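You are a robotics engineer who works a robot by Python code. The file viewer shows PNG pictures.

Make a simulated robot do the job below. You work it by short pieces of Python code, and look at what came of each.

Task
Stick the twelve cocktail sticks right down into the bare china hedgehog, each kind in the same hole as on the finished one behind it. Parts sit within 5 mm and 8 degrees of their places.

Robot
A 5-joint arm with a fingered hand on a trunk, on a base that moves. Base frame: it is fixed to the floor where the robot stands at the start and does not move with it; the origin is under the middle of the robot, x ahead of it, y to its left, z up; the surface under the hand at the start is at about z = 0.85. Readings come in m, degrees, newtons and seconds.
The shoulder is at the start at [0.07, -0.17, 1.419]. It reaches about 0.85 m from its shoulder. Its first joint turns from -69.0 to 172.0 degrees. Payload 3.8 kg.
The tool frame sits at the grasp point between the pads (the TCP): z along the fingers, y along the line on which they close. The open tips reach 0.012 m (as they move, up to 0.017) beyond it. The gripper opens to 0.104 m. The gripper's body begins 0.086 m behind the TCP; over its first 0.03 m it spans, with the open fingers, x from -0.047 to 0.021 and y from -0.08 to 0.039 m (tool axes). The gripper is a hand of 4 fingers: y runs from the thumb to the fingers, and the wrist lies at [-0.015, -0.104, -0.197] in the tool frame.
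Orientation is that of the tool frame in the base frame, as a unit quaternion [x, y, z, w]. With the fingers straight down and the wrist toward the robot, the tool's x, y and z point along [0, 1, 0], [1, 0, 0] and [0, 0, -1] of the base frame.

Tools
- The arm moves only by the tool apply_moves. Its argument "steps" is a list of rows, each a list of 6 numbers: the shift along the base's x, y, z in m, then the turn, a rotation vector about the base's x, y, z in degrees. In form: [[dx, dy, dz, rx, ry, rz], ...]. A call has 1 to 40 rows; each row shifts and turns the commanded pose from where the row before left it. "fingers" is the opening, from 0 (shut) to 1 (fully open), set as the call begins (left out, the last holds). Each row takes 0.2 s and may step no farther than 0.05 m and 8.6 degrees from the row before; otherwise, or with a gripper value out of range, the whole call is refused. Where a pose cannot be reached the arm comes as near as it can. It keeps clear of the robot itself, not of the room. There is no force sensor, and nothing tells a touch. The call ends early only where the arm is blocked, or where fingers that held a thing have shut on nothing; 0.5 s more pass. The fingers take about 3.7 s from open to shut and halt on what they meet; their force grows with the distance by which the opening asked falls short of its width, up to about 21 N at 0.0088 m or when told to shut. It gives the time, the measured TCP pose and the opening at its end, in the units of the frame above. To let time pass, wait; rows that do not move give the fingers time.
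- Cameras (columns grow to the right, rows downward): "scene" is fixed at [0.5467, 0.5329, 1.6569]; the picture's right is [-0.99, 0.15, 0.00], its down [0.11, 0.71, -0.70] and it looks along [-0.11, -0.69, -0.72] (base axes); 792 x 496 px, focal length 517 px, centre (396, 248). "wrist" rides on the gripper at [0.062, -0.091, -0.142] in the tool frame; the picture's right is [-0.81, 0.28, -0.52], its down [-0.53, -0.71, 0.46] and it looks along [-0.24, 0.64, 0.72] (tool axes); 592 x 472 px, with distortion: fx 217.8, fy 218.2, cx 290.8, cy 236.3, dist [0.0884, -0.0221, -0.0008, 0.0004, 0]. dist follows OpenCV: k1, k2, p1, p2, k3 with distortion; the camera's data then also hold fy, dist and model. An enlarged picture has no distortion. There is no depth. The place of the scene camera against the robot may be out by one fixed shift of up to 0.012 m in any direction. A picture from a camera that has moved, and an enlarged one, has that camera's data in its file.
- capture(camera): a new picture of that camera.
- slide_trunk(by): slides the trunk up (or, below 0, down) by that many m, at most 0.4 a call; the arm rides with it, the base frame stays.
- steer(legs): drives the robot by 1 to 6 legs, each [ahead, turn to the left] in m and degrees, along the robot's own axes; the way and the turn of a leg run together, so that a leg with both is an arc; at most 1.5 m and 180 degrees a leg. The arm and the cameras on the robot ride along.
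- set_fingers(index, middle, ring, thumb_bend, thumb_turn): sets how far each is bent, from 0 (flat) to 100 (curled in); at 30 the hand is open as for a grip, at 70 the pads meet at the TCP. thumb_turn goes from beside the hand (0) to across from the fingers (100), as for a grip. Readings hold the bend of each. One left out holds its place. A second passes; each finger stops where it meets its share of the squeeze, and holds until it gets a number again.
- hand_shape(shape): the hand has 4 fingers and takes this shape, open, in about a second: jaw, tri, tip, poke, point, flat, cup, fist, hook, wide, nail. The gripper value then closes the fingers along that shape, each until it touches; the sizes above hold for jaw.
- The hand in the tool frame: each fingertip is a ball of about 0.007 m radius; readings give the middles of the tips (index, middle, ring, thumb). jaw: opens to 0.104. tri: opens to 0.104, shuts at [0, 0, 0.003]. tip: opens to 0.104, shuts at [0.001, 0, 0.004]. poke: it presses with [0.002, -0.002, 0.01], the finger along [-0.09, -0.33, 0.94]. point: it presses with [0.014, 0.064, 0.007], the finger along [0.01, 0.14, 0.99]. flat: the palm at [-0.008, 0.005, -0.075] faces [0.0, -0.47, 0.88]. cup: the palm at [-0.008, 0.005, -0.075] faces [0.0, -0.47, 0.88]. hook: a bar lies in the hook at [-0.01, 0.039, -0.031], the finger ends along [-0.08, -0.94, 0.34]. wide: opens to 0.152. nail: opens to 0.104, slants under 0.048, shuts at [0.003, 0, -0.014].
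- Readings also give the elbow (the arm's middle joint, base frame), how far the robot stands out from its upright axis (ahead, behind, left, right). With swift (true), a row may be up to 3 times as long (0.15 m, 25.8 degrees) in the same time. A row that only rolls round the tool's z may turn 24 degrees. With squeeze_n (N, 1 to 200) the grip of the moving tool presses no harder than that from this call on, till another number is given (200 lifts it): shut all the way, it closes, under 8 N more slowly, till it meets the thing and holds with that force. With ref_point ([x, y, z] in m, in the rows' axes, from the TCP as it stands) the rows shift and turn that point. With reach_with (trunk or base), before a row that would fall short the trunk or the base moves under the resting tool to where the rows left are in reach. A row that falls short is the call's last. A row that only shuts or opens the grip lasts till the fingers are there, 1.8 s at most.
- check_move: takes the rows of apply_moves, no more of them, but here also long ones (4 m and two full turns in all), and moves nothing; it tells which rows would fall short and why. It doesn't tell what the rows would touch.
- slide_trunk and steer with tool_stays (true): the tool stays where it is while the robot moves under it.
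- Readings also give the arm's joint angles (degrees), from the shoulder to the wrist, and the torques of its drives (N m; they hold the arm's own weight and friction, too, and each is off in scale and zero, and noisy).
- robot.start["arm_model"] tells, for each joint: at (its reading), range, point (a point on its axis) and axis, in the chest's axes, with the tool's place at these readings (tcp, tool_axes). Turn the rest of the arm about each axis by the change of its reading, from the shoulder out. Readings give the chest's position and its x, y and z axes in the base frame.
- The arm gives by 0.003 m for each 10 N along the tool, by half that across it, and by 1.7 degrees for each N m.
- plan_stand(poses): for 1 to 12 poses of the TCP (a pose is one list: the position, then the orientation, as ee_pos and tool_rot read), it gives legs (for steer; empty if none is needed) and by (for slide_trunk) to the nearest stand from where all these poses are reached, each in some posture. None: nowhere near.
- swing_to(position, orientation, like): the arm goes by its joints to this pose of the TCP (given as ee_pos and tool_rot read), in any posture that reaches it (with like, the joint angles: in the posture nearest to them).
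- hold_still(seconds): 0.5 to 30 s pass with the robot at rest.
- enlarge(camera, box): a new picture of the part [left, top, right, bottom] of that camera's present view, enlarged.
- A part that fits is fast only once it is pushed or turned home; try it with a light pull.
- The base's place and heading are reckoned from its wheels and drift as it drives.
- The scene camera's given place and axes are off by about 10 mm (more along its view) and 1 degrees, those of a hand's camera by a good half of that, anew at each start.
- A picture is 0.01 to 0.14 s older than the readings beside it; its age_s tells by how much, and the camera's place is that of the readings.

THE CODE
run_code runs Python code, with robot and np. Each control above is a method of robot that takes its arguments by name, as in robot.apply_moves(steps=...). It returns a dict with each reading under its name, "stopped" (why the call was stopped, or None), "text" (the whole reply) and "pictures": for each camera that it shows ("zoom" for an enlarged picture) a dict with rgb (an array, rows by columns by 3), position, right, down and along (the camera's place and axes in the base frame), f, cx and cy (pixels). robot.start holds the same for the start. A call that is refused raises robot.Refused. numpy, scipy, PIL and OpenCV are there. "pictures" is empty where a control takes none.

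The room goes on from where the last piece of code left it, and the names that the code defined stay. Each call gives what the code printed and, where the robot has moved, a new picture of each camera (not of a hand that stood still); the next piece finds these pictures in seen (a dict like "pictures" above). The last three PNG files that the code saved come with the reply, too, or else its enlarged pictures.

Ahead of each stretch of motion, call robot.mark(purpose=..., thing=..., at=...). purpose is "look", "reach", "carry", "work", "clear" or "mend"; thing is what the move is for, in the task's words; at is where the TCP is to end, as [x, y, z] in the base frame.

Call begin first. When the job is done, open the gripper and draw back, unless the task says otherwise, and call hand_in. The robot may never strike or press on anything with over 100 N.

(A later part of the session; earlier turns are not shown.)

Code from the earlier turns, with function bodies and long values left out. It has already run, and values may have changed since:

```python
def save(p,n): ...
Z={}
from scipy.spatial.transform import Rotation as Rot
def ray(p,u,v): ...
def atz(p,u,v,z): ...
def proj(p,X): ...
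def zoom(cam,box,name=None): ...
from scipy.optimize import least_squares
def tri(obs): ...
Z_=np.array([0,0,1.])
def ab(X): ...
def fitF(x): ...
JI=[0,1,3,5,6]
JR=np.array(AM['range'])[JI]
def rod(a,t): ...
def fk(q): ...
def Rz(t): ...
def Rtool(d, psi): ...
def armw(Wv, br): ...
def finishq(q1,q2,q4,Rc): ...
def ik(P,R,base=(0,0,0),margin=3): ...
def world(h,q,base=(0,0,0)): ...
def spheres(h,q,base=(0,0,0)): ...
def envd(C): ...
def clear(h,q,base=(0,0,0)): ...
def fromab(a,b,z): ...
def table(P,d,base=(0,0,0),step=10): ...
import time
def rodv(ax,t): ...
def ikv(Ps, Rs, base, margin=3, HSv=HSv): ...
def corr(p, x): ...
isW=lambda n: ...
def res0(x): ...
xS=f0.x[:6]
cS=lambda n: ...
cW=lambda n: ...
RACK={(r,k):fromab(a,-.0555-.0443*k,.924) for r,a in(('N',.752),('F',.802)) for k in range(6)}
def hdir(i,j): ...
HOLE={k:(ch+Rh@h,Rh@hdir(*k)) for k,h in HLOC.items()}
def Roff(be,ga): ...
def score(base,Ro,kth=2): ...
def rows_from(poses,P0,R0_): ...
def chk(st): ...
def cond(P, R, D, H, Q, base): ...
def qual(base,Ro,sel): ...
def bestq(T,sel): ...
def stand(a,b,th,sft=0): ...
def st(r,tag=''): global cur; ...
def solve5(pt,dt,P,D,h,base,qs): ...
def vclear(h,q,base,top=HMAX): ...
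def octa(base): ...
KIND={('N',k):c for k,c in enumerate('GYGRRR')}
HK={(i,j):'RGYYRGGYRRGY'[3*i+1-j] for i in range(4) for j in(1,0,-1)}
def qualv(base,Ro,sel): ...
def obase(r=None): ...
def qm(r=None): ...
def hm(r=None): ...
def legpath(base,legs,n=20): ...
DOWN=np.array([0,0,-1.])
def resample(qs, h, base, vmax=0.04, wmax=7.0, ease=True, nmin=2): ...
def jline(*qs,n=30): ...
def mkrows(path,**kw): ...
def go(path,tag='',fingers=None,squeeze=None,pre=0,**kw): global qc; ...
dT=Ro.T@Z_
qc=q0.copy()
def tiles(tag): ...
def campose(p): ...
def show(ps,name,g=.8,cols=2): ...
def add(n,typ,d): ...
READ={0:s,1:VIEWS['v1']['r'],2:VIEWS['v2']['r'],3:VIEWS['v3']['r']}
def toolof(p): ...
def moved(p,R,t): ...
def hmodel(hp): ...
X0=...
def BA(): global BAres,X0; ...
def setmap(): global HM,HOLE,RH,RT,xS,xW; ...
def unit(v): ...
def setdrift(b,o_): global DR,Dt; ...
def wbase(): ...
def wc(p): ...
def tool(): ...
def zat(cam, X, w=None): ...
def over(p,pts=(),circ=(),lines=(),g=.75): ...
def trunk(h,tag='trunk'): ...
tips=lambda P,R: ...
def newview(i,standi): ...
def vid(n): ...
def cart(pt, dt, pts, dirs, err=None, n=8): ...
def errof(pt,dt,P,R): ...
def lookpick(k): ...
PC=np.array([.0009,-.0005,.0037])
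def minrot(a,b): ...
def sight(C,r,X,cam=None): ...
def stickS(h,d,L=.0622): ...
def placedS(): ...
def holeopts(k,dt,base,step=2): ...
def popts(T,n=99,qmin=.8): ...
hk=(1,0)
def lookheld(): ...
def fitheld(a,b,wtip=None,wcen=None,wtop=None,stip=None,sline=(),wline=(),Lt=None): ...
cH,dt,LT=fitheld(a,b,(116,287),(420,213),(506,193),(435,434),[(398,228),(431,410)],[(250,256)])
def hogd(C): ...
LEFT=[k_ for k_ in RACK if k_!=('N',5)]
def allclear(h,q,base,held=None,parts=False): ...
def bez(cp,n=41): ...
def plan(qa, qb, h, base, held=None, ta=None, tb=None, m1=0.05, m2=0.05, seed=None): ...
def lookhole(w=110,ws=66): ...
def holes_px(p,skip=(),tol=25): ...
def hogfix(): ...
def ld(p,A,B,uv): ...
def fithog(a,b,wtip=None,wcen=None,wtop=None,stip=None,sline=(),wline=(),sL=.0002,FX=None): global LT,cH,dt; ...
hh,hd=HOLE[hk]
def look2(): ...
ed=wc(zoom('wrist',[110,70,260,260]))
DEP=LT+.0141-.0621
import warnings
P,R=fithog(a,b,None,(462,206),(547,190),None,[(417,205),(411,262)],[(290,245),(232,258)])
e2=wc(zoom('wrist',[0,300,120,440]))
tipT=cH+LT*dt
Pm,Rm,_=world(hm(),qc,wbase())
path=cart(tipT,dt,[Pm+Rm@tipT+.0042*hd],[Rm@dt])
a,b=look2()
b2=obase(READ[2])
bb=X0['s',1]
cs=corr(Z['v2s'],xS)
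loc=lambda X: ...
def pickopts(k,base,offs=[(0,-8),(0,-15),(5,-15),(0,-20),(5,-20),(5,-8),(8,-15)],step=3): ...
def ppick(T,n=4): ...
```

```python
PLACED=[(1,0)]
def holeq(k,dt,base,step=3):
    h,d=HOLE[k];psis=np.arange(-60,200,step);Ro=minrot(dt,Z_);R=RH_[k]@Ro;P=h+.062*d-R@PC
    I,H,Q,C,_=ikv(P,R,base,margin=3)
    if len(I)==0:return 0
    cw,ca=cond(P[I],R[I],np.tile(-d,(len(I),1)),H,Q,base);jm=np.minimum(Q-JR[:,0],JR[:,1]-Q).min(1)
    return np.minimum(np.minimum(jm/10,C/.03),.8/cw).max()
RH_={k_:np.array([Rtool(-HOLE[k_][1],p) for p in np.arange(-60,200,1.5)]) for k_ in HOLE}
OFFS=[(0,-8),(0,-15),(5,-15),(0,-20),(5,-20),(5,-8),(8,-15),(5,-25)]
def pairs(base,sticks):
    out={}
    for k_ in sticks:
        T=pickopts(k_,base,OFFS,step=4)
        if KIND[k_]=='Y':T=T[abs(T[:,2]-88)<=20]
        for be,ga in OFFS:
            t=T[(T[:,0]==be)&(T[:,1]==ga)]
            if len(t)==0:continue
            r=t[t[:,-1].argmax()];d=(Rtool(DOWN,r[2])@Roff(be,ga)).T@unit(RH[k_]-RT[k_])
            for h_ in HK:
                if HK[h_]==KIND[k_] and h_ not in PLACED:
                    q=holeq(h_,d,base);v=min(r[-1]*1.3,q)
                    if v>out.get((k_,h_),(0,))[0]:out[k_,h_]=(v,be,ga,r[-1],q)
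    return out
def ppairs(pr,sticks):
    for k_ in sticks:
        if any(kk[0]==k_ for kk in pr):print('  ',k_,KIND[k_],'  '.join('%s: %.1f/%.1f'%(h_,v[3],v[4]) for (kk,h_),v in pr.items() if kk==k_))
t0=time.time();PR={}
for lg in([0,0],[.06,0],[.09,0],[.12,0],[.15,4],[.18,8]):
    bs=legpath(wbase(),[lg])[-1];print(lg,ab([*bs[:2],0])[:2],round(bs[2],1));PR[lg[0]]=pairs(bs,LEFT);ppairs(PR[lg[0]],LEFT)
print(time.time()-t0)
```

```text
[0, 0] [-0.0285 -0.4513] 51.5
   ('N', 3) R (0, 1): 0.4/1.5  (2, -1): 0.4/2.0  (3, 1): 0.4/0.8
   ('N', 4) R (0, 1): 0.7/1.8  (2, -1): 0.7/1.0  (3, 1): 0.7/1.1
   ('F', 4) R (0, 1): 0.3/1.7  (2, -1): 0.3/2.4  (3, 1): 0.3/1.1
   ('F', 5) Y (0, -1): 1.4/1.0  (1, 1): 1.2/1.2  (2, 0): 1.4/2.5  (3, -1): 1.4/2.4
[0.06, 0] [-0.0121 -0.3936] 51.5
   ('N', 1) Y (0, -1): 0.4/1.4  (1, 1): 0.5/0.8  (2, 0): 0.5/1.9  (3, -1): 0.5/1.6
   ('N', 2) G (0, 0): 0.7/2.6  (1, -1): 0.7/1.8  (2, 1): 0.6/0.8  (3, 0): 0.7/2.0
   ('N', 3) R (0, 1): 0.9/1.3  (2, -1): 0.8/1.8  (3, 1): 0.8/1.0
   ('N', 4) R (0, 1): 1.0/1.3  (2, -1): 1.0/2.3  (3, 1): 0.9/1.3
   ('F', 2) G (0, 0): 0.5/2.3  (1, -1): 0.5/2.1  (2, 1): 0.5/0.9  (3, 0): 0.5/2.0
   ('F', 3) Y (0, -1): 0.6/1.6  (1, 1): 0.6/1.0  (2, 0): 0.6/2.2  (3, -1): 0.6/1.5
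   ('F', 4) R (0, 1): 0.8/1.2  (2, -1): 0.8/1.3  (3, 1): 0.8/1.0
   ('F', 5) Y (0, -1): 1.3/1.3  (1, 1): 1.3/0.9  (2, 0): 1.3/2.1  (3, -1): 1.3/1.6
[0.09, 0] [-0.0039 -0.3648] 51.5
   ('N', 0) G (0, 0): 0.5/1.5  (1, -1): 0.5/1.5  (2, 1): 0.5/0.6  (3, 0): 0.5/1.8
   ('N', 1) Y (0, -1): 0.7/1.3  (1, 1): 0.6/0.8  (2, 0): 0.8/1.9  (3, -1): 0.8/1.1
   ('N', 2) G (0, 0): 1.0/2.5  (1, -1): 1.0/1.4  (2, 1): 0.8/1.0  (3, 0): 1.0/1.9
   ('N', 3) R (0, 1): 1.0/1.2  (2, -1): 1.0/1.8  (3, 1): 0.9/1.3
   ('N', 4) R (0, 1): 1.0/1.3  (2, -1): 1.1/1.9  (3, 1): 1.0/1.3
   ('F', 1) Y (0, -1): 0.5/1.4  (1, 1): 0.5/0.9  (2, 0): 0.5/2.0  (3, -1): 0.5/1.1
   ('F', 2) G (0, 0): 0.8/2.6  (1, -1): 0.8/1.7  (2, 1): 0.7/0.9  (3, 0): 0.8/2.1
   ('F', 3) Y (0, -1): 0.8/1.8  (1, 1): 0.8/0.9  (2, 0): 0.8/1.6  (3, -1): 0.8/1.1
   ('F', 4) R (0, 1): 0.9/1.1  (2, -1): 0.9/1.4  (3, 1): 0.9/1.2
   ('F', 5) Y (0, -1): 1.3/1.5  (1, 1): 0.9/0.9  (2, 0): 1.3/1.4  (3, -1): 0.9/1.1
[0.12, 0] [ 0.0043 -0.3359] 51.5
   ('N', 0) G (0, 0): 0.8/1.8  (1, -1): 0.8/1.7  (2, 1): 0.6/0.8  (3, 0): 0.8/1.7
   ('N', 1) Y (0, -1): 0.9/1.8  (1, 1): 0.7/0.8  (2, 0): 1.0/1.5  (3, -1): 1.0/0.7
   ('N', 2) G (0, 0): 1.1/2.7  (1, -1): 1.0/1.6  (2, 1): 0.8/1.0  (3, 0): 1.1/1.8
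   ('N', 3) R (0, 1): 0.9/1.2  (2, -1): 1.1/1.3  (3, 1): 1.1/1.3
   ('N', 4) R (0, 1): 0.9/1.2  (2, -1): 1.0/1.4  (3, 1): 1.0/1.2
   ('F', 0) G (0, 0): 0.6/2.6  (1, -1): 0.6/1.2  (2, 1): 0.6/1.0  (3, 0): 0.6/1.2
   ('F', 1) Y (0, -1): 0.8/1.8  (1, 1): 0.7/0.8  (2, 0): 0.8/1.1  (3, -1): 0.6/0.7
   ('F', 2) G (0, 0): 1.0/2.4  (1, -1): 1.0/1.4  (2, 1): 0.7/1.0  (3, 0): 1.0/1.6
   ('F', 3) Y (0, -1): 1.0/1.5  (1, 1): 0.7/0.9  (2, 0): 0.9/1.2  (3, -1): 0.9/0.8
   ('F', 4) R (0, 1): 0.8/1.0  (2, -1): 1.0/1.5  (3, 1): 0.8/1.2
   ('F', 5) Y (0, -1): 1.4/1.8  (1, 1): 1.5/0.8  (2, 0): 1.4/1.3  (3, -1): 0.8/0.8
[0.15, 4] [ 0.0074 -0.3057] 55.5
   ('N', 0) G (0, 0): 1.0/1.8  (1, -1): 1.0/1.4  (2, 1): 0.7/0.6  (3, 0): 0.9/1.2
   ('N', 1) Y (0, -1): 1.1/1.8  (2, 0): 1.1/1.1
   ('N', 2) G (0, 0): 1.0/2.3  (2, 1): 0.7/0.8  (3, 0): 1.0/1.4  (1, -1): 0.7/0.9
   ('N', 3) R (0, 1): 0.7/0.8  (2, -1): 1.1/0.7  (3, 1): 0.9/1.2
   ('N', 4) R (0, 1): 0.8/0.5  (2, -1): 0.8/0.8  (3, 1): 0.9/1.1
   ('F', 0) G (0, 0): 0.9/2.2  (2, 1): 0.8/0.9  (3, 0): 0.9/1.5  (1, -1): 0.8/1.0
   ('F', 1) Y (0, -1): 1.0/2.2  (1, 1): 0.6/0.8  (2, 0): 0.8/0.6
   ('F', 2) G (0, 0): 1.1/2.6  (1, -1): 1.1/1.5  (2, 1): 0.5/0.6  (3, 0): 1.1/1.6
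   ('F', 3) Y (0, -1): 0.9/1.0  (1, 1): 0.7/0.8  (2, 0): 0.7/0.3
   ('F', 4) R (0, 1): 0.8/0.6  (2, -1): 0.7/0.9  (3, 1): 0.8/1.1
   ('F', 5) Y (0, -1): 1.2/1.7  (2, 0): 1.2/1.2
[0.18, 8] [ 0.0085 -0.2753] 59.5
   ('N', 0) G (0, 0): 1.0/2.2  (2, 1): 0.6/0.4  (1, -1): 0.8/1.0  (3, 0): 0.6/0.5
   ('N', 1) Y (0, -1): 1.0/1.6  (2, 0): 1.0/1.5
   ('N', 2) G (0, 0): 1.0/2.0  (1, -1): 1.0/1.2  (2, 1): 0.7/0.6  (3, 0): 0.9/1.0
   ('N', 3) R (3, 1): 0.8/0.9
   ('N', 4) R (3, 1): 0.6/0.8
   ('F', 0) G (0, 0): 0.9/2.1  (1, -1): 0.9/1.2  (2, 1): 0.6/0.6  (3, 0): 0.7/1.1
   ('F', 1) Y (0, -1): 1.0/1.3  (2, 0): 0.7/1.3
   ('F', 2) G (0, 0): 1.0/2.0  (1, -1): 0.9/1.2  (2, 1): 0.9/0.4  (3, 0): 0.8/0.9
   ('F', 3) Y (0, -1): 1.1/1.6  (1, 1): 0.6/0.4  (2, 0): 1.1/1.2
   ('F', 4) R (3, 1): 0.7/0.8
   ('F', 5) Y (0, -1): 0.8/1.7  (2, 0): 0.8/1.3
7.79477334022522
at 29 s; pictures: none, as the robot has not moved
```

```python
def resample(qs,h,base,vmax=.04,wmax=7.,v0=.35,v1=.35,ramp=.06,nmin=2):
    # speed rises from v0 and falls to v1 (shares of the top speed) over 'ramp' metres of way
    qs=np.array(qs);W_=[world(h,q,base)[:2] for q in qs];dl=np.array([np.linalg.norm(b[0]-a[0]) for a,b in zip(W_[:-1],W_[1:])]);sl=np.cumsum(dl)-dl/2
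    c=np.array([max(l/vmax,np.degrees(Rot.from_matrix(b[1]@a[1].T).magnitude())/wmax,np.abs(q2-q1).max()/(wmax*1.4)) for l,a,b,q1,q2 in zip(dl,W_[:-1],W_[1:],qs[:-1],qs[1:])])
    sp=np.minimum(1,np.minimum(v0+(1-v0)*sl/ramp,v1+(1-v1)*(dl.sum()-sl)/ramp));c=np.r_[0,np.cumsum(c/sp+1e-9)];n=max(nmin,int(np.ceil(c[-1])))
    t=np.arange(1,n+1)/n*c[-1];return np.array([np.interp(t,c,qs[:,k]) for k in range(5)]).T
Pm,Rm,_=world(hm(),qc,wbase())
go(cart(tipT,dt,[Pm+Rm@tipT-.003*hd],[Rm@dt]),'reseat',vmax=.002,wmax=2,v0=1,v1=1)
robot.mark(purpose='clear',thing='cherry and ham cocktail stick',at=[float(x) for x in hh+.085*hd])
OPEN=.28
r=st(robot.apply_moves(steps=[[0.]*6],fingers=OPEN,squeeze_n=10),'open')
k=('F',5);hk2=(1,1);print(PR[0][k,hk2])
T=pickopts(k,wbase(),OFFS);T=T[T[:,2]>=68]
for r in T[T[:,-1]>.9]:
    d=(Rtool(DOWN,r[2])@Roff(r[0],r[1])).T@unit(RH[k]-RT[k]);ppick(r[None]);print('        ->',[round(holeq(h_,d,wbase()),2) for h_ in[(1,1),(3,-1)]])
a,b=look2()
```

```text
reseat (2 rows) t 30.0 stopped None ee [0.2985, -0.2545, 0.9597] open 0.0101 q [-8.1, 17.4, 110.1, -70.6, -5.6] base [-0.1937, -0.4022, 52.1] chest [-0.1952, -0.4028, 1.4588]
   q-qc [-0.21  0.29  0.47 -0.38  0.15]
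open t 31.5 stopped None ee [0.2984, -0.2547, 0.9594] open 0.032 q [-8.1, 17.4, 110.1, -70.6, -5.6] base [-0.1937, -0.4022, 52.1] chest [-0.1951, -0.4028, 1.4588]
(np.float64(1.1723070150096233), 0, -15, np.float64(1.2), np.float64(1.1723070150096233))
   be 0 ga -15 psi 69 h 1.145 [-51. 105.  32.  57.  82.] clear 34 (13) cw 0.57 ca -0.11 Q 1.13
        -> [np.float64(1.18), np.float64(2.43)]
   be 0 ga -20 psi 69 h 1.199 [-50. 101.  42.  44.  75.] clear 43 (28) cw 0.64 ca -0.23 Q 1.43
        -> [np.float64(1.15), np.float64(2.46)]
   be 0 ga -20 psi 72 h 1.184 [-49. 101.  39.  48.  73.] clear 43 (14) cw 0.60 ca -0.19 Q 1.43
        -> [np.float64(1.15), np.float64(2.43)]
   be 0 ga -20 psi 75 h 1.166 [-49. 102.  36.  53.  72.] clear 43 (14) cw 0.57 ca -0.15 Q 1.43
        -> [np.float64(1.14), np.float64(2.41)]
   be 0 ga -20 psi 78 h 1.142 [-48. 103.  32.  59.  71.] clear 39 (13) cw 0.54 ca -0.10 Q 1.30
        -> [np.float64(1.14), np.float64(2.39)]
   be 5 ga -20 psi 69 h 1.206 [-55. 104.  41.  43.  77.] clear 34 (14) cw 0.74 ca -0.27 Q 1.11
        -> [np.float64(1.1), np.float64(2.58)]
   be 5 ga -20 psi 72 h 1.194 [-54. 104.  39.  47.  75.] clear 34 (14) cw 0.71 ca -0.23 Q 1.13
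        -> [np.float64(1.09), np.float64(2.54)]
   be 5 ga -20 psi 75 h 1.179 [-54. 105.  36.  51.  73.] clear 34 (14) cw 0.67 ca -0.19 Q 1.13
        -> [np.float64(1.1), np.float64(2.51)]
   be 5 ga -20 psi 78 h 1.162 [-53. 105.  33.  56.  71.] clear 32 (13) cw 0.64 ca -0.15 Q 1.07
        -> [np.float64(1.11), np.float64(2.49)]
   be 5 ga -25 psi 69 h 1.234 [-54. 101.  48.  32.  71.] clear 35 (15) cw 0.85 ca -0.39 Q 1.17
        -> [np.float64(1.07), np.float64(2.42)]
   be 5 ga -25 psi 72 h 1.226 [-53. 101.  46.  36.  69.] clear 38 (15) cw 0.80 ca -0.35 Q 1.27
        -> [np.float64(1.11), np.float64(2.4)]
   be 5 ga -25 psi 75 h 1.217 [-52. 101.  45.  40.  67.] clear 39 (14) cw 0.75 ca -0.30 Q 1.30
        -> [np.float64(1.09), np.float64(2.5)]
   be 5 ga -25 psi 78 h 1.206 [-52. 102.  43.  44.  64.] clear 40 (14) cw 0.70 ca -0.26 Q 1.33
        -> [np.float64(1.1), np.float64(2.47)]
   be 5 ga -25 psi 81 h 1.194 [-51. 102.  40.  48.  62.] clear 40 (14) cw 0.66 ca -0.22 Q 1.33
        -> [np.float64(1.09), np.float64(2.45)]
   be 5 ga -25 psi 84 h 1.179 [-51. 103.  37.  53.  61.] clear 40 (14) cw 0.62 ca -0.18 Q 1.33
        -> [np.float64(1.09), np.float64(2.42)]
   be 5 ga -25 psi 87 h 1.160 [-50. 103.  34.  58.  59.] clear 39 (13) cw 0.59 ca -0.14 Q 1.30
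        -> [np.float64(1.08), np.float64(2.4)]
   be 5 ga -25 psi 90 h 1.133 [-50. 105.  30.  64.  58.] clear 33 (13) cw 0.56 ca -0.09 Q 1.10
        -> [np.float64(1.1), np.float64(2.5)]
pred wrist tip,cen,top [[152.3, 271.2], [467.2, 202.9], [548.5, 185.2]] scene tip, mid [[976.8, 348.4], [992.1, 208.3]] [0.0007, 0.0216, 0.004] [0.0001, -0.0229, 0.0031] [7.17, 4.46, 8.47, 0.37, 0.12]
at 32 s; pictures: scene, wrist, a.png
```

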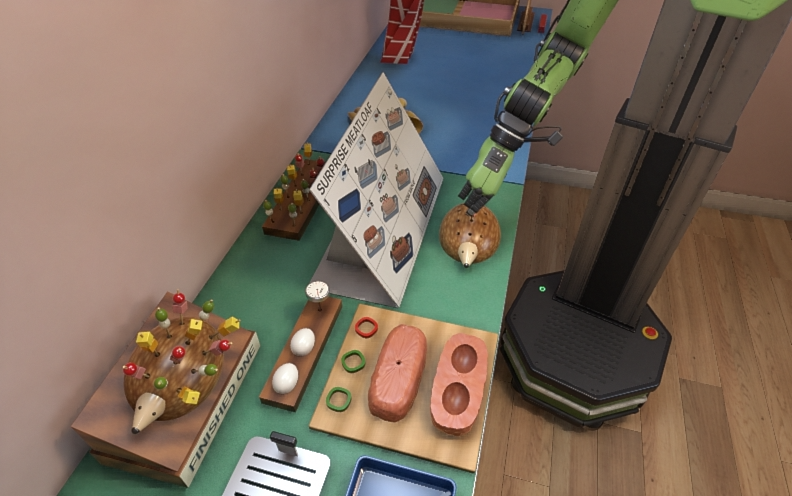

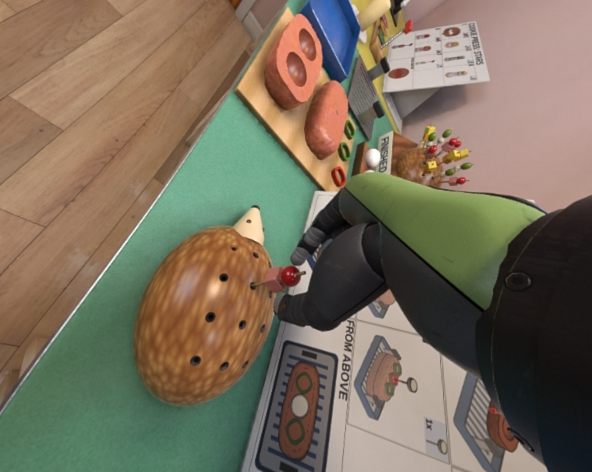

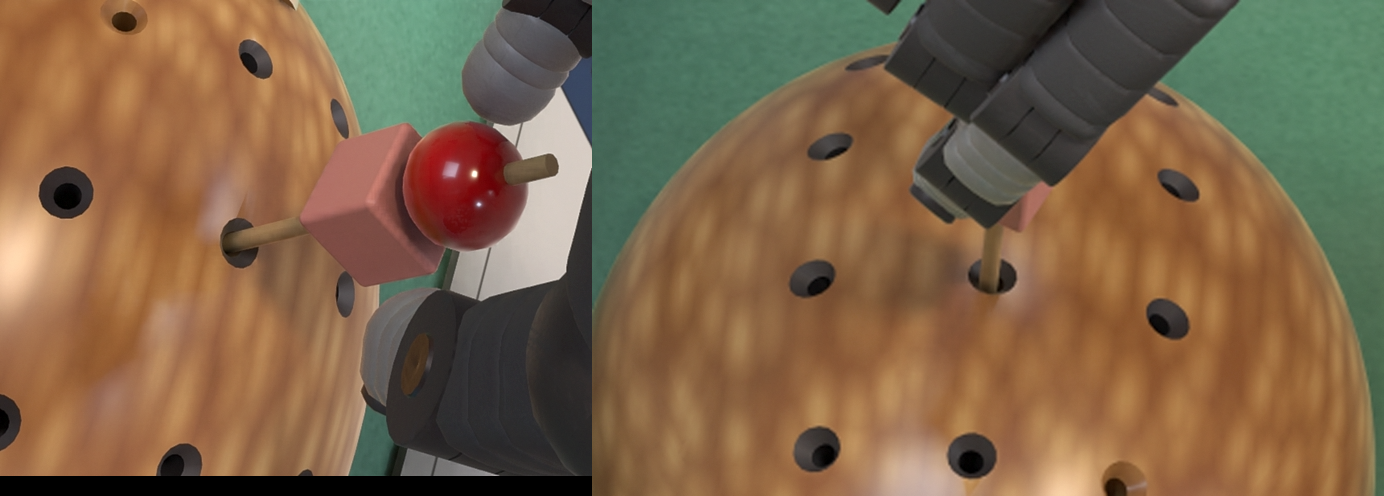

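```python
NAME=dict(R='cherry and ham cocktail stick',G='olive and onion cocktail stick',Y='pineapple and cheese cocktail stick')
def mark(purpose,kind,Xw): robot.mark(purpose=purpose,thing=NAME[kind],at=[float(round(x,4)) for x in DR.T@(np.array(Xw)-Dt)])
def retreat(pre=0,dist=.03):
    hh,hd=HOLE[hk];Pm,Rm,_=world(hm(),qc,wbase());mark('clear',HK[hk],Pm+dist*hd)
    path=cart(cH,dt,[Pm+Rm@cH+dist*hd],[Rm@dt]);c=min(clear(hm(),q,wbase()) for q in path);assert c[0]>.01,c
    go(path,'retreat',vmax=.016,wmax=5,v0=.4,v1=1,ramp=.02,pre=pre,fingers=OPEN if pre else None)
def planhover(k,be,ga,psi,base=None,hov=.036):
    global dT
    base=base or wbase();Ro=Roff(be,ga);dT=Ro.T@Z_;R=Rtool(DOWN,psi)@Ro
    so=[x for x in ik(RACK[k]-R@PC,R,base) if x[1][1]>50];hp,qg=so[0];qh,e=solve5(PC,dT,RACK[k]+hov*Z_,DOWN,hp,base,qg)
    print('grasp',round(hp,3),qg.round(1),'hover',qh.round(1),round(e,3),'clear',np.round(clear(hp,qg,base),3),vclear(hp,qh,base));assert e<.05
    return hp,qh
def lookhover(k):
    P,R=tool();print('pinch - item',P+R@PC-RACK[k]);a=zat('wrist',RACK[k]-[0,0,.012],120)
    show([over(a,[RT[x] for x in LEFT]+list(RH.values()),g=.65)],'a');print('pred top',proj(a,RT[k]).round(1),'holes',{x:proj(a,RH[x])[0].round(1).tolist() for x in RH if abs(x[1]-k[1])<2});return a
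def tohover(k,hp,qh):
    mark('reach',KIND[k],RACK[k]);hd=HOLE[hk][1];Pm,Rm,_=world(hm(),qc,wbase());qu,e=solve5(cH,dt,Pm+Rm@cH+.008*hd,Rm@dt,hm(),wbase(),qc)
    path,c=plan(qc,qh,hm(),wbase(),ta=(qu-qc)*3 if e<.05 and np.abs(qu-qc).max()<8 else None);assert c[0]>.025 and c[1]>.007,c
    go(path,'to hover',vmax=.042,wmax=7.5,v0=.35,v1=.4);trunk(hp)
retreat()
hp,qh=planhover(k,0,-20,73);tohover(k,hp,qh);a=lookhover(k)
show([zat('scene',X0['hog'][:3]+.02*Z_,100)],'b',.9)
```

```text
retreat (3 rows) t 32.5 stopped None ee [0.2981, -0.2499, 0.9902] open 0.0318 q [-6.5, 17.9, 114.7, -76.7, -4.8] base [-0.1937, -0.4022, 52.1] chest [-0.1952, -0.4029, 1.4588]
   q-qc [-0.19  0.17  0.54 -0.11 -0.01]
grasp 1.179 [-49.1 101.5  38.   50.   72.6] hover [-48.3 103.3  32.2  59.2  70.7] 0.0 clear [ 0.043 14.   ] (45, 20)
plan: length 0.62, clear env/hog/self [45. 12. 56.] at [80  0  0] zmax 1.244
to hover (20 rows) t 37.0 stopped None ee [0.6379, -0.5583, 1.2471] open 0.0318 q [-48.3, 103.3, 31.4, 60.1, 70.5] base [-0.1937, -0.4022, 52.1] chest [-0.195, -0.4033, 1.4588]
   q-qc [ 0.04 -0.02 -0.77  0.94 -0.21]
trunk t 40.5 stopped None ee [0.6389, -0.5584, 0.9655] open 0.0318 q [-48.3, 103.4, 31.5, 59.9, 70.6] base [-0.1937, -0.4022, 52.1] chest [-0.1946, -0.4018, 1.1785]
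pinch - item [-0.001  -0.0016  0.0392]
pred top [[382.4 224.4]] holes {('N', 4): [165.1, -37.2], ('N', 5): [37.6, 87.5], ('F', 4): [295.9, 120.2], ('F', 5): [195.2, 256.3]}
at 40 s; pictures: scene, wrist, a.png, b.png
```

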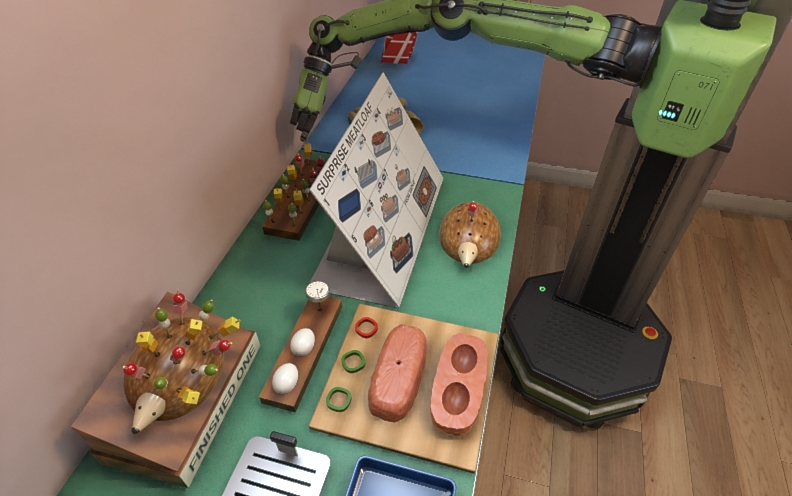

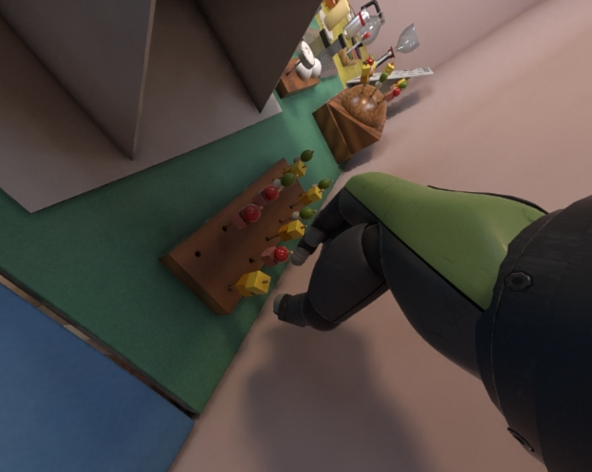

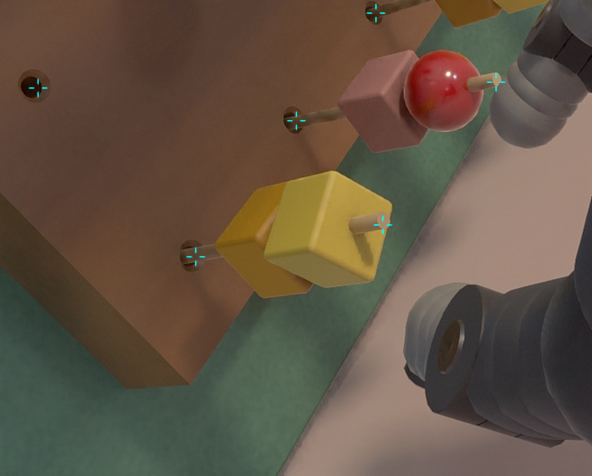

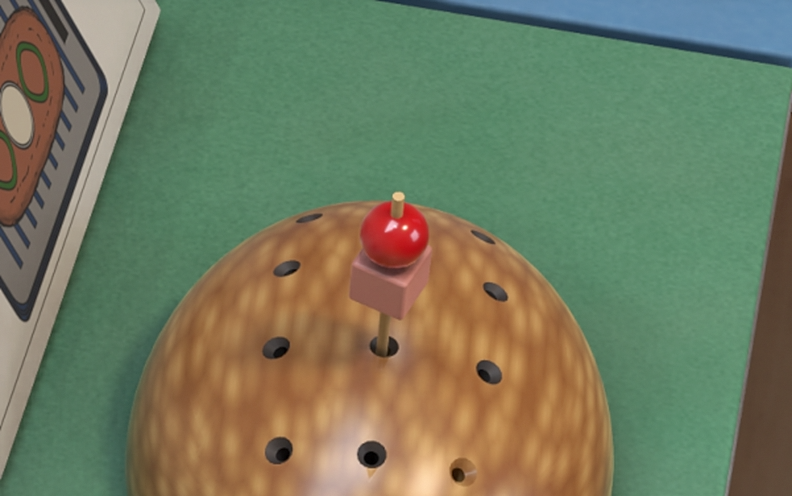

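```python
def descend(k,a=None,top=None,fingers=None,dz=.0005):
    P,R=tool()
    if top is not None: sh=RT[k]-atz(a,*top,RT[k][2]);print('shift',sh);P=P+sh
    err=errof(PC,dT,P,R);tgt=RACK[k]+[0,0,dz];y=unit(R[:,1]*[1,1,0]);tgt=tgt+y*np.clip((RH[k]-tgt)@y*.5,-.001,.001)
    path=cart(PC,dT,[tgt+.024*Z_,tgt],[DOWN,DOWN],err);c=min(clear(hm(),q,wbase()) for q in path);print('clear',np.round(c,3));assert c[0]>.012
    go(path,'down',vmax=.012,wmax=4,v0=.8,v1=.5,ramp=.02,fingers=fingers)
def lookpick(k):
    P,R=tool();print('pinch - item (tool axes)',R.T@(P+R@PC-RACK[k]),cur['fingertips'][0],cur['fingertips'][3])
    a=zat('wrist',RACK[k]-[0,0,.008],110);show([over(a,[RT[k],RH[k],P+R@PC],[(P+R@PC,.009)],g=.65)],'a');print('pred top',proj(a,RT[k]).round(1));return a
descend(k,a,(383,222));a=lookpick(k)
```

```text
shift [-0.     -0.0005  0.    ]
clear [ 0.039 14.   ]
down (5 rows) t 41.8 stopped None ee [0.6399, -0.5553, 0.9275] open 0.0318 q [-49.4, 101.8, 38.4, 49.0, 73.5] base [-0.1937, -0.4022, 52.1] chest [-0.1947, -0.4018, 1.1789]
   q-qc [-0.25  0.16 -0.68  0.71  0.07]
pinch - item (tool axes) [-0.0006  0.0017  0.001 ] [0.0007, 0.0216, 0.004] [0.0001, -0.0229, 0.0031]
pred top [[403.3 223.1]]
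at 42 s; pictures: scene, wrist, a.png
```

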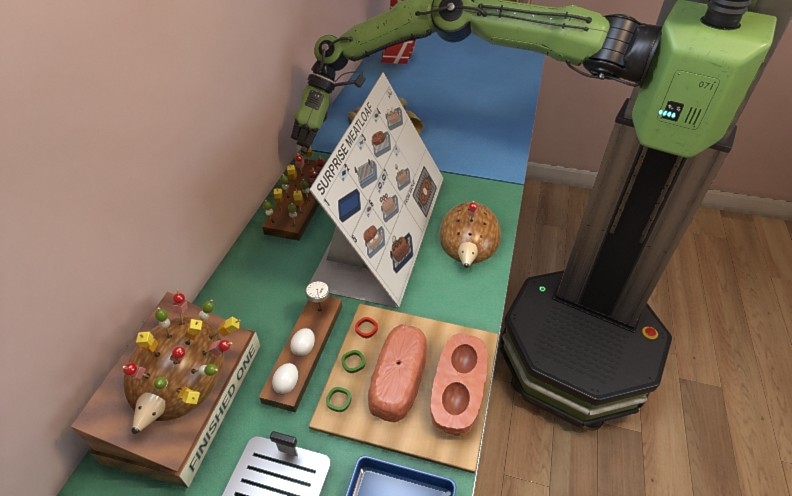

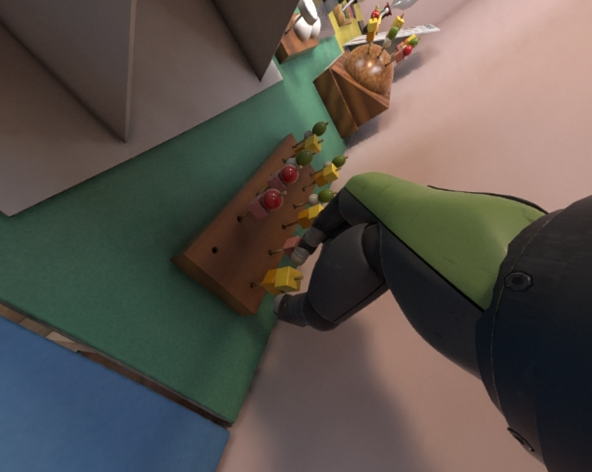

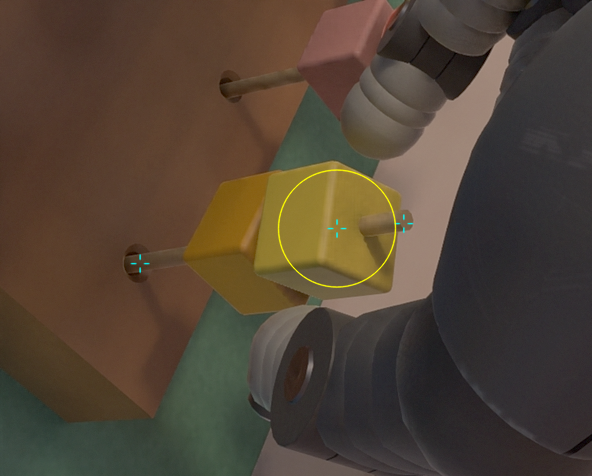

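```python
def close(k,sq=10):
    global dt,cH
    r=st(robot.apply_moves(steps=[[0.]*6],fingers=0,squeeze_n=sq),'close');assert not r['stopped'] and r['opening']>.005
    P,R=tool();dt=R.T@unit(RH[k]-(P+R@PC));cH=PC-[0,0,.0012];LEFT.remove(k);print('dt',dt)
close(k);a=lookpick(k);hk=(1,1);popts(holeopts(hk,dt,wbase()),20,.6)
```

```text
close t 43.5 stopped None ee [0.6399, -0.555, 0.9275] open 0.0129 q [-49.3, 101.8, 38.5, 48.9, 73.4] base [-0.1937, -0.4022, 52.1] chest [-0.1947, -0.4016, 1.1789]
dt [0.3147 0.016  0.9491]
pinch - item (tool axes) [-0.0005  0.0019  0.001 ] [0.001, 0.0123, 0.0043] [-0.0005, -0.0143, 0.0037]
pred top [[403.8 223. ]]
   psi  -14 h 1.456 [  22.   20.   73. -108.   44.] clear 42 cw 0.35 ca 0.10 sight 34 nb 13 Q 0.7
   psi  -12 h 1.478 [  22.   20.   70. -103.   43.] clear 43 cw 0.33 ca 0.11 sight 34 nb 13 Q 1.2
   psi   58 h 1.347 [-60. 130. 104.  -1. 126.] clear 59 cw 0.48 ca -0.32 sight 26 nb 31 Q 0.6
   psi   60 h 1.342 [-58. 129. 104.  -0. 123.] clear 60 cw 0.53 ca -0.34 sight 26 nb 32 Q 0.8
   psi   62 h 1.337 [-57. 127. 104.   1. 121.] clear 61 cw 0.57 ca -0.36 sight 25 nb 33 Q 0.9
   psi   64 h 1.333 [-56. 126. 104.   2. 119.] clear 62 cw 0.62 ca -0.37 sight 25 nb 33 Q 1.0
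   psi   66 h 1.329 [-55. 125. 104.   3. 116.] clear 63 cw 0.66 ca -0.39 sight 24 nb 34 Q 1.1
   psi   68 h 1.325 [-54. 124. 104.   5. 114.] clear 64 cw 0.70 ca -0.40 sight 24 nb 34 Q 1.1
   psi   70 h 1.321 [-54. 123. 104.   6. 112.] clear 65 cw 0.74 ca -0.41 sight 23 nb 34 Q 1.1
   psi   72 h 1.318 [-53. 122. 104.   8. 109.] clear 67 cw 0.77 ca -0.41 sight 23 nb 34 Q 1.0
   psi   74 h 1.314 [-52. 121. 104.   9. 107.] clear 68 cw 0.80 ca -0.42 sight 23 nb 33 Q 1.0
   psi   76 h 1.311 [-51. 120. 103.  11. 105.] clear 69 cw 0.82 ca -0.41 sight 22 nb 32 Q 1.0
   psi   78 h 1.307 [-51. 120. 103.  13. 103.] clear 69 cw 0.84 ca -0.41 sight 22 nb 32 Q 1.0
   psi   80 h 1.304 [-50. 119. 103.  14. 101.] clear 70 cw 0.85 ca -0.40 sight 21 nb 31 Q 0.9
   psi   82 h 1.300 [-49. 118. 102.  16.  99.] clear 69 cw 0.86 ca -0.39 sight 21 nb 31 Q 0.9
   psi   84 h 1.297 [-49. 118. 102.  18.  98.] clear 67 cw 0.85 ca -0.37 sight 21 nb 30 Q 0.9
   psi   86 h 1.293 [-48. 117. 101.  19.  96.] clear 64 cw 0.85 ca -0.36 sight 21 nb 29 Q 0.9
   psi   88 h 1.289 [-47. 116. 101.  21.  94.] clear 62 cw 0.84 ca -0.34 sight 20 nb 29 Q 1.0
   psi   90 h 1.285 [-47. 116. 100.  23.  92.] clear 59 cw 0.83 ca -0.32 sight 20 nb 28 Q 1.0
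   psi   92 h 1.281 [-46. 115. 100.  25.  91.] clear 56 cw 0.81 ca -0.30 sight 20 nb 28 Q 1.0
   psi   94 h 1.277 [-46. 115.  99.  27.  89.] clear 52 cw 0.79 ca -0.28 sight 20 nb 27 Q 1.0
   psi   96 h 1.273 [-45. 115.  99.  29.  88.] clear 48 cw 0.77 ca -0.26 sight 20 nb 26 Q 1.0
   psi   98 h 1.268 [-45. 114.  98.  31.  86.] clear 44 cw 0.76 ca -0.24 sight 20 nb 26 Q 1.1
   psi  100 h 1.263 [-44. 114.  97.  33.  85.] clear 40 cw 0.74 ca -0.22 sight 20 nb 25 Q 1.1
   psi  102 h 1.258 [-44. 114.  97.  35.  84.] clear 36 cw 0.72 ca -0.20 sight 20 nb 24 Q 1.1
   psi  104 h 1.253 [-43. 114.  96.  37.  82.] clear 32 cw 0.70 ca -0.19 sight 20 nb 24 Q 1.1
   psi  106 h 1.247 [-42. 114.  96.  39.  81.] clear 29 cw 0.68 ca -0.17 sight 20 nb 23 Q 1.0
   psi  108 h 1.241 [-42. 114.  95.  41.  80.] clear 25 cw 0.66 ca -0.15 sight 20 nb 22 Q 0.8
   psi  110 h 1.235 [-41. 114.  94.  43.  79.] clear 21 cw 0.65 ca -0.13 sight 20 nb 22 Q 0.7
at 44 s; pictures: scene, wrist, a.png
```

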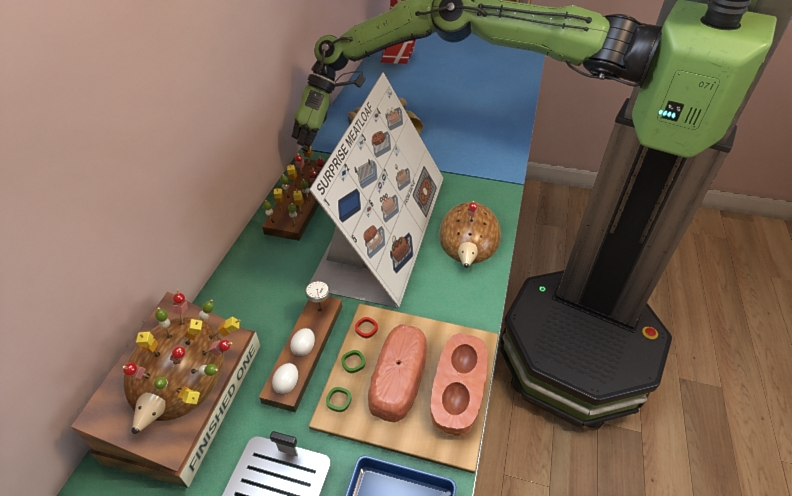

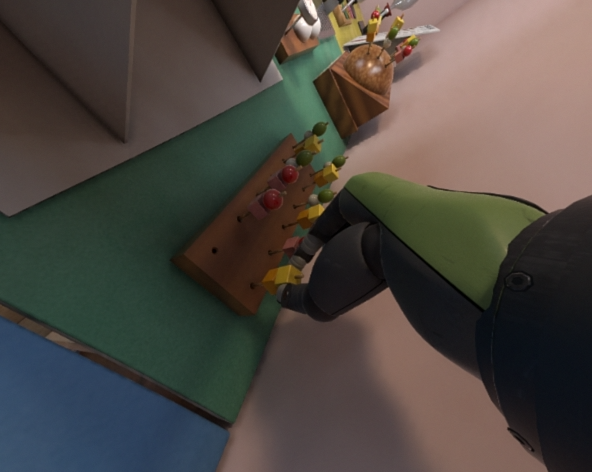

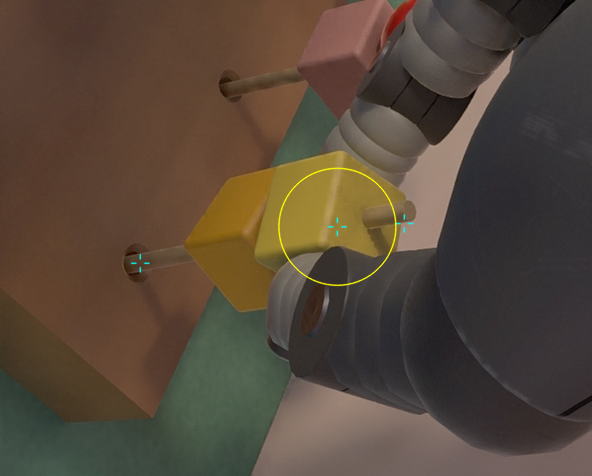

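```python
def plancarry(h,qseed,hov=.013,pr=True):
    hh,hd=HOLE[hk];tipT=cH+LT*dt;b=wbase();Q=[];q=np.array(qseed,float)
    for s_ in(-.008,-.024,-.008,.003,hov,hov+.008):
        q,e=solve5(tipT,dt,hh+s_*hd,-hd,h,b,q);Q.append(q);assert e<.05,(s_,e)
    print('home',Q[1].round(0),np.round(allclear(h,Q[1],b,None,1),3),'hover',Q[4].round(0),np.round(allclear(h,Q[4],b,None,1),3))
    path,c=plan(qc,Q[4],h,b,(cH,dt),tb=(Q[5]-Q[4])*4)
    if pr:
        for q in path[::10]:print('  ',q.round(0),ab(world(h,q,b)[0]),(world(h,q,b)[1]@dt)[2].round(2))
    return path,c
path,c=plancarry(1.307,[-51,120,103,13,103])
```

```text
home [-53. 123. 106.   5. 111.] [0.065 0.034 0.147] hover [-48. 117.  99.  21.  97.] [0.066 0.049 0.155]
plan: length 0.62, clear env/hog/self [ 44.  15. 155.] at [ 0 80 80] zmax 1.220
   [-49. 102.  39.  48.  73.] [ 0.8001 -0.2734  1.0531] -1.0
   [-35.  99.  43.  53.  83.] [ 0.769  -0.2184  1.1082] -0.95
   [-24.  99.  46.  58.  93.] [ 0.7309 -0.1745  1.1692] -0.83
   [-18. 100.  52.  60. 100.] [ 0.6873 -0.1408  1.2113] -0.74
   [-18. 102.  60.  57. 104.] [ 0.6389 -0.11    1.2163] -0.74
   [-24. 106.  71.  51. 103.] [ 0.5841 -0.0844  1.1766] -0.79
   [-33. 111.  83.  41. 100.] [ 0.5236 -0.0787  1.1014] -0.84
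   [-42. 115.  93.  30.  97.] [ 0.4675 -0.099   1.0228] -0.87
   [-48. 117.  99.  21.  97.] [ 0.4377 -0.1185  0.9799] -0.88
at 44 s; pictures: none, as the robot has not moved
```

```python
def look2():
    P,R=tool();a=zat('wrist',P+R@(cH+.03*dt),99);b=zat('scene',P+R@(cH+.045*dt),60);tp=P+R@(cH+LT*dt)
    show([a,b],'a',.9);print('pred wrist tip,top',proj(a,[tp,P+R@(cH-.0141*dt)]).round(1).tolist(),'scene tip, mid',(proj(b,[tp,P+R@(cH+.035*dt)])+[592,0]).round(1).tolist(),'torq',[cur['joint torques'][i] for i in JI]);return a,b
def carry(h,path):
    mark('carry',HK[hk],HOLE[hk][0]+.051*HOLE[hk][1]);trunk(h,'lift');assert cur['opening']>.005
    go(path,'carry',vmax=.038,wmax=6.5,v0=.35,v1=.25)
carry(1.307,path);a,b=look2()
```

```text
lift t 45.6 stopped None ee [0.64, -0.5556, 1.0544] open 0.0119 q [-49.3, 101.8, 38.3, 49.2, 73.5] base [-0.1937, -0.4022, 52.1] chest [-0.1946, -0.4024, 1.3063]
NOT RUN would fall short: row 18 (row 18: the arm can't take that pose from this posture; short by 0.021 m and 2.0 degrees; no clear posture reaches the last pose from here; it does with the tool turned by [29.0, -2.0, -5.0] degrees about the base axes; with reach_with the robot looks for a place from which the rows are in reach)
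Traceback (most recent call last):
  File "code52", line 8, in <module>
    carry(1.307,path);a,b=look2()
    ~~~~~^^^^^^^^^^^^
  File "code52", line 7, in carry
    go(path,'carry',vmax=.038,wmax=6.5,v0=.35,v1=.25)
    ~~^^^^^^^^^^^^^^^^^^^^^^^^^^^^^^^^^^^^^^^^^^^^^^^
  File "code25", line 22, in go
    if not c.startswith('every'): print('NOT RUN',c);raise RuntimeError(c)
                                                     ^^^^^^^^^^^^^^^^^^^^^
RuntimeError: would fall short: row 18 (row 18: the arm can't take that pose from this posture; short by 0.021 m and 2.0 degrees; no clear posture reaches the last pose from here; it does with the tool turned by [29.0, -2.0, -5.0] degrees about the base axes; with reach_with the robot looks for a place from which the rows are in reach)
at 46 s; pictures: scene, wrist
```

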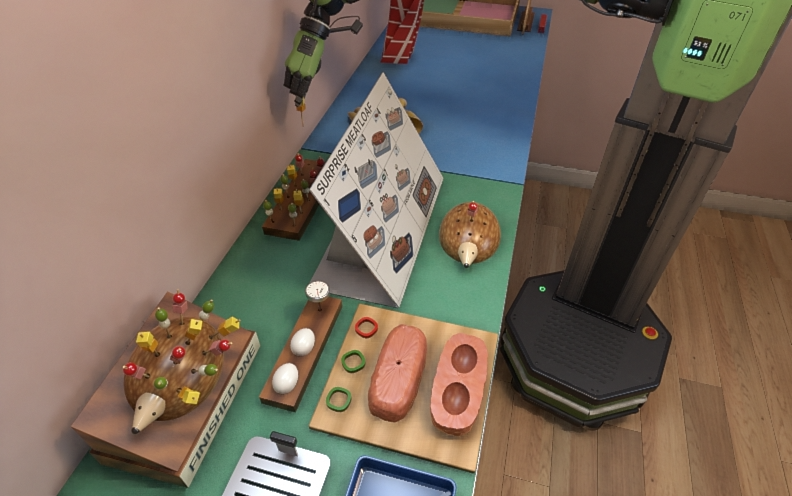

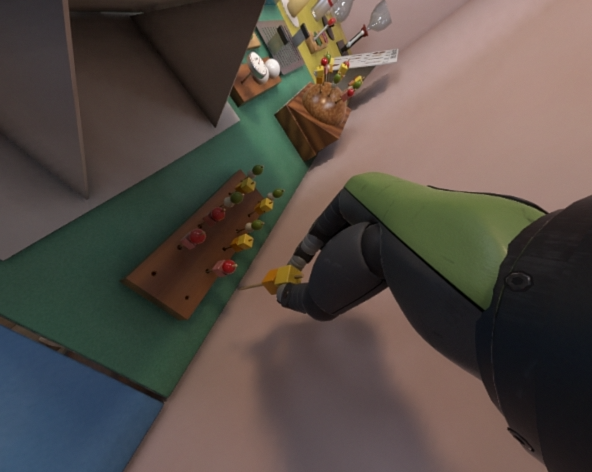

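```python
KF='fingertips at the last pose, as now bent (base frame)'
def cmdpose():
    ds=[np.array([1,1,1])*x*.001 for x in(-.4,-.2,0,.2,.4)]
    T=np.mean([np.array(robot.check_move(steps=[[*map(float,d),0,0,0]])[KF])-d for d in ds],0);return T
T=cmdpose();Pm,Rm,_=world(hm(),qc,obase());P2,R2,_=world(hm(),qm(),obase());F=np.array(cur['fingertips'])
print((T-(Pm+F@Rm.T)).mean(0),(T-(P2+F@R2.T)).mean(0),(T-(cur['ee_pos']+F@Rot.from_quat(cur['tool_rot']).as_matrix().T)).mean(0),P2-Pm,np.degrees(Rot.from_matrix(R2@Rm.T).as_rotvec()))
rows=mkrows(path,vmax=.038,wmax=6.5,v0=.35,v1=.25);print(len(rows),resample(path,hm(),obase(),vmax=.038,wmax=6.5,v0=.35,v1=.25)[17])
for dz in(-.004,-.003,-.002,-.001,0,.001,.002,.003,.004):
    r2=[list(x) for x in rows];r2[0][2]+=dz;print(dz,chk(r2)[:60])
a,b=look2()
```

```text
[-0.0002 -0.0022  0.0031] [-0.0005 -0.0004  0.0001] [-0.0012  0.0001  0.001 ] [ 0.0002 -0.0018  0.0029] [-0.1103  0.1364  0.1494]
20 [-44.9693 116.1392  95.7748  26.3151  96.0925]
-0.004 every row is in reach
-0.003 every row is in reach
-0.002 would fall short: row 19 (row 19: the arm can't take that po
-0.001 would fall short: row 19 (row 19: the arm can't take that po
0 would fall short: row 18 (row 18: the arm can't take that po
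0.001 would fall short: row 16, 19 (row 16: the arm can't take tha
0.002 would fall short: row 16, 18 (row 16: the arm can't take tha
0.003 would fall short: row 16, 18, 19 (row 16: the arm can't take
0.004 would fall short: row 16, 18, 19 (row 16: the arm can't take
pred wrist tip,top [[136.1, 269.7], [519.3, 198.5]] scene tip, mid [[1002.3, 374.8], [981.7, 197.6]] torq [8.14, 11.93, -5.64, -0.06, 0.18]
at 46 s; pictures: scene, wrist, a.png
```

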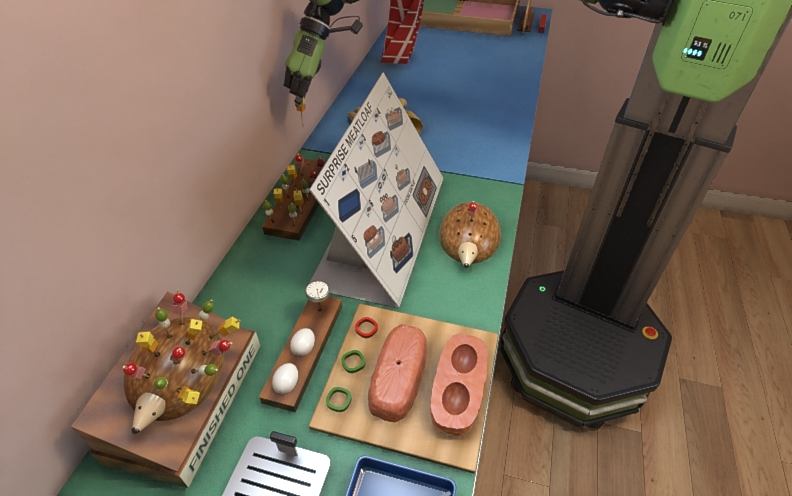

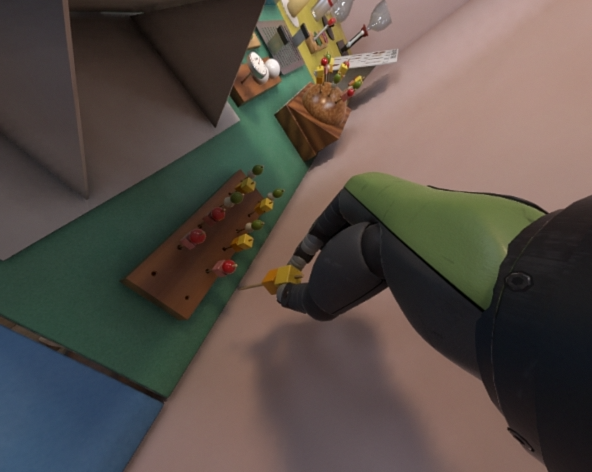

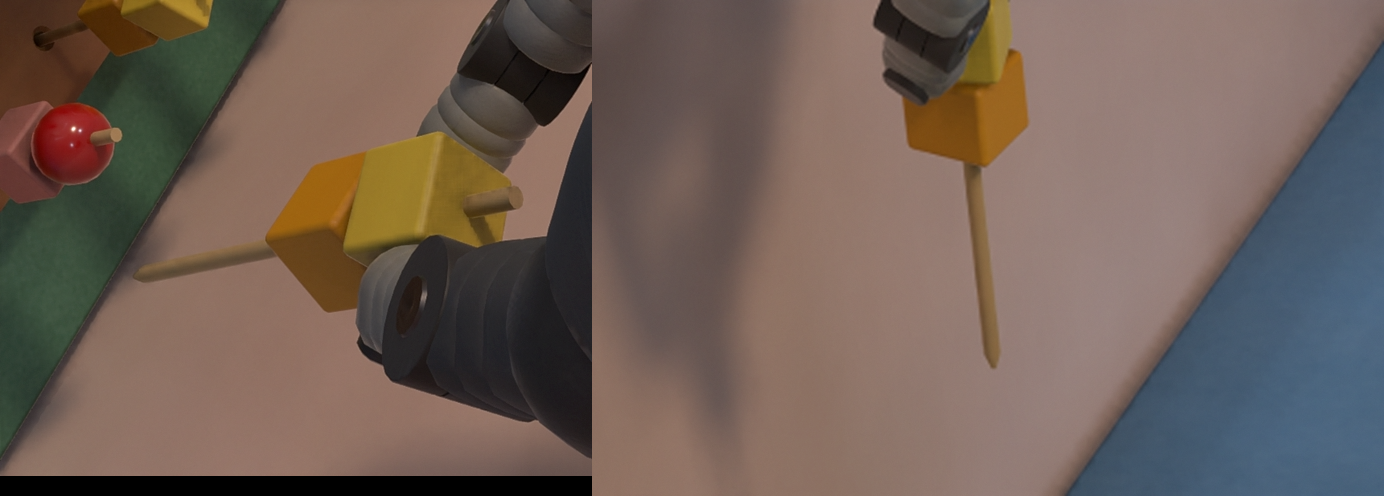

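```python
def sync():
    global qc
    T=cmdpose();F=np.array(cur['fingertips']);b=obase();h=hm();q1=qm();R1=world(h,q1,b)[1]
    def f(q):
        P,R,_=world(h,q,b);return np.r_[(T-(P+F@R.T)).mean(0)/.0005,(q-q1)/.4,np.degrees(Rot.from_matrix(R@R1.T).as_rotvec())/.2]
    qc=least_squares(f,q1).x
_trunk=trunk
def trunk(h,tag='trunk'): _trunk(h,tag);sync()
def blend(path):
    w=np.linspace(1,0,len(path))[:,None]**2;return path+w*(qc-path[0])
def carry(h,path):
    mark('carry',HK[hk],HOLE[hk][0]+.051*HOLE[hk][1]);trunk(h,'lift');assert cur['opening']>.005
    go(blend(path),'carry',vmax=.038,wmax=6.5,v0=.35,v1=.25)
sync();print(qc-qm())
cH,dt,_=fitheld(a,b,(133,277),None,(515,198),(402,369),[(381,170),(400,350)],[(262,251)],Lt=LT)
path,c=plancarry(hm(),[-51,120,103,13,103],pr=False)
go(path,'carry',vmax=.038,wmax=6.5,v0=.35,v1=.25);a,b=look2()
```

```text
[ 0.0166 -0.0441 -0.0737  0.1467 -0.0272]
held c [ 0.0012 -0.0007  0.0031] d [0.3063 0.0029 0.9519] L 0.0707 scene off [-6.9 -5.1] sd [0.0036 0.0034 0.0001] res [ 0.3 -0.2 -0.6 -0.9 -0.6  0.1  0.5  0.3 -0.2  0.1  0.4  0.1  0.7 -0.5  0.4]
home [-53. 122. 106.   5. 112.] [0.064 0.034 0.148] hover [-48. 117.  99.  21.  98.] [0.066 0.05  0.155]
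plan: length 0.66, clear env/hog/self [ 43.  15. 155.] at [ 0 80 80] zmax 1.217
carry (27 rows) t 47.8 stopped None ee [0.6425, -0.437, 1.1179] open 0.0119 q [-34.3, 103.1, 51.7, 46.8, 51.5] base [-0.1937, -0.4022, 52.1] chest [-0.1949, -0.4019, 1.3063]
   q-qc [ 13.42 -14.05 -47.73  26.2  -46.48]
pred wrist tip,top [[137.2, 272.9], [518.5, 193.7]] scene tip, mid [[963.7, 396.4], [998.4, 188.9]] torq [10.63, 13.45, -4.4, 0.06, 0.07]
at 48 s; pictures: scene, wrist, a.png
```

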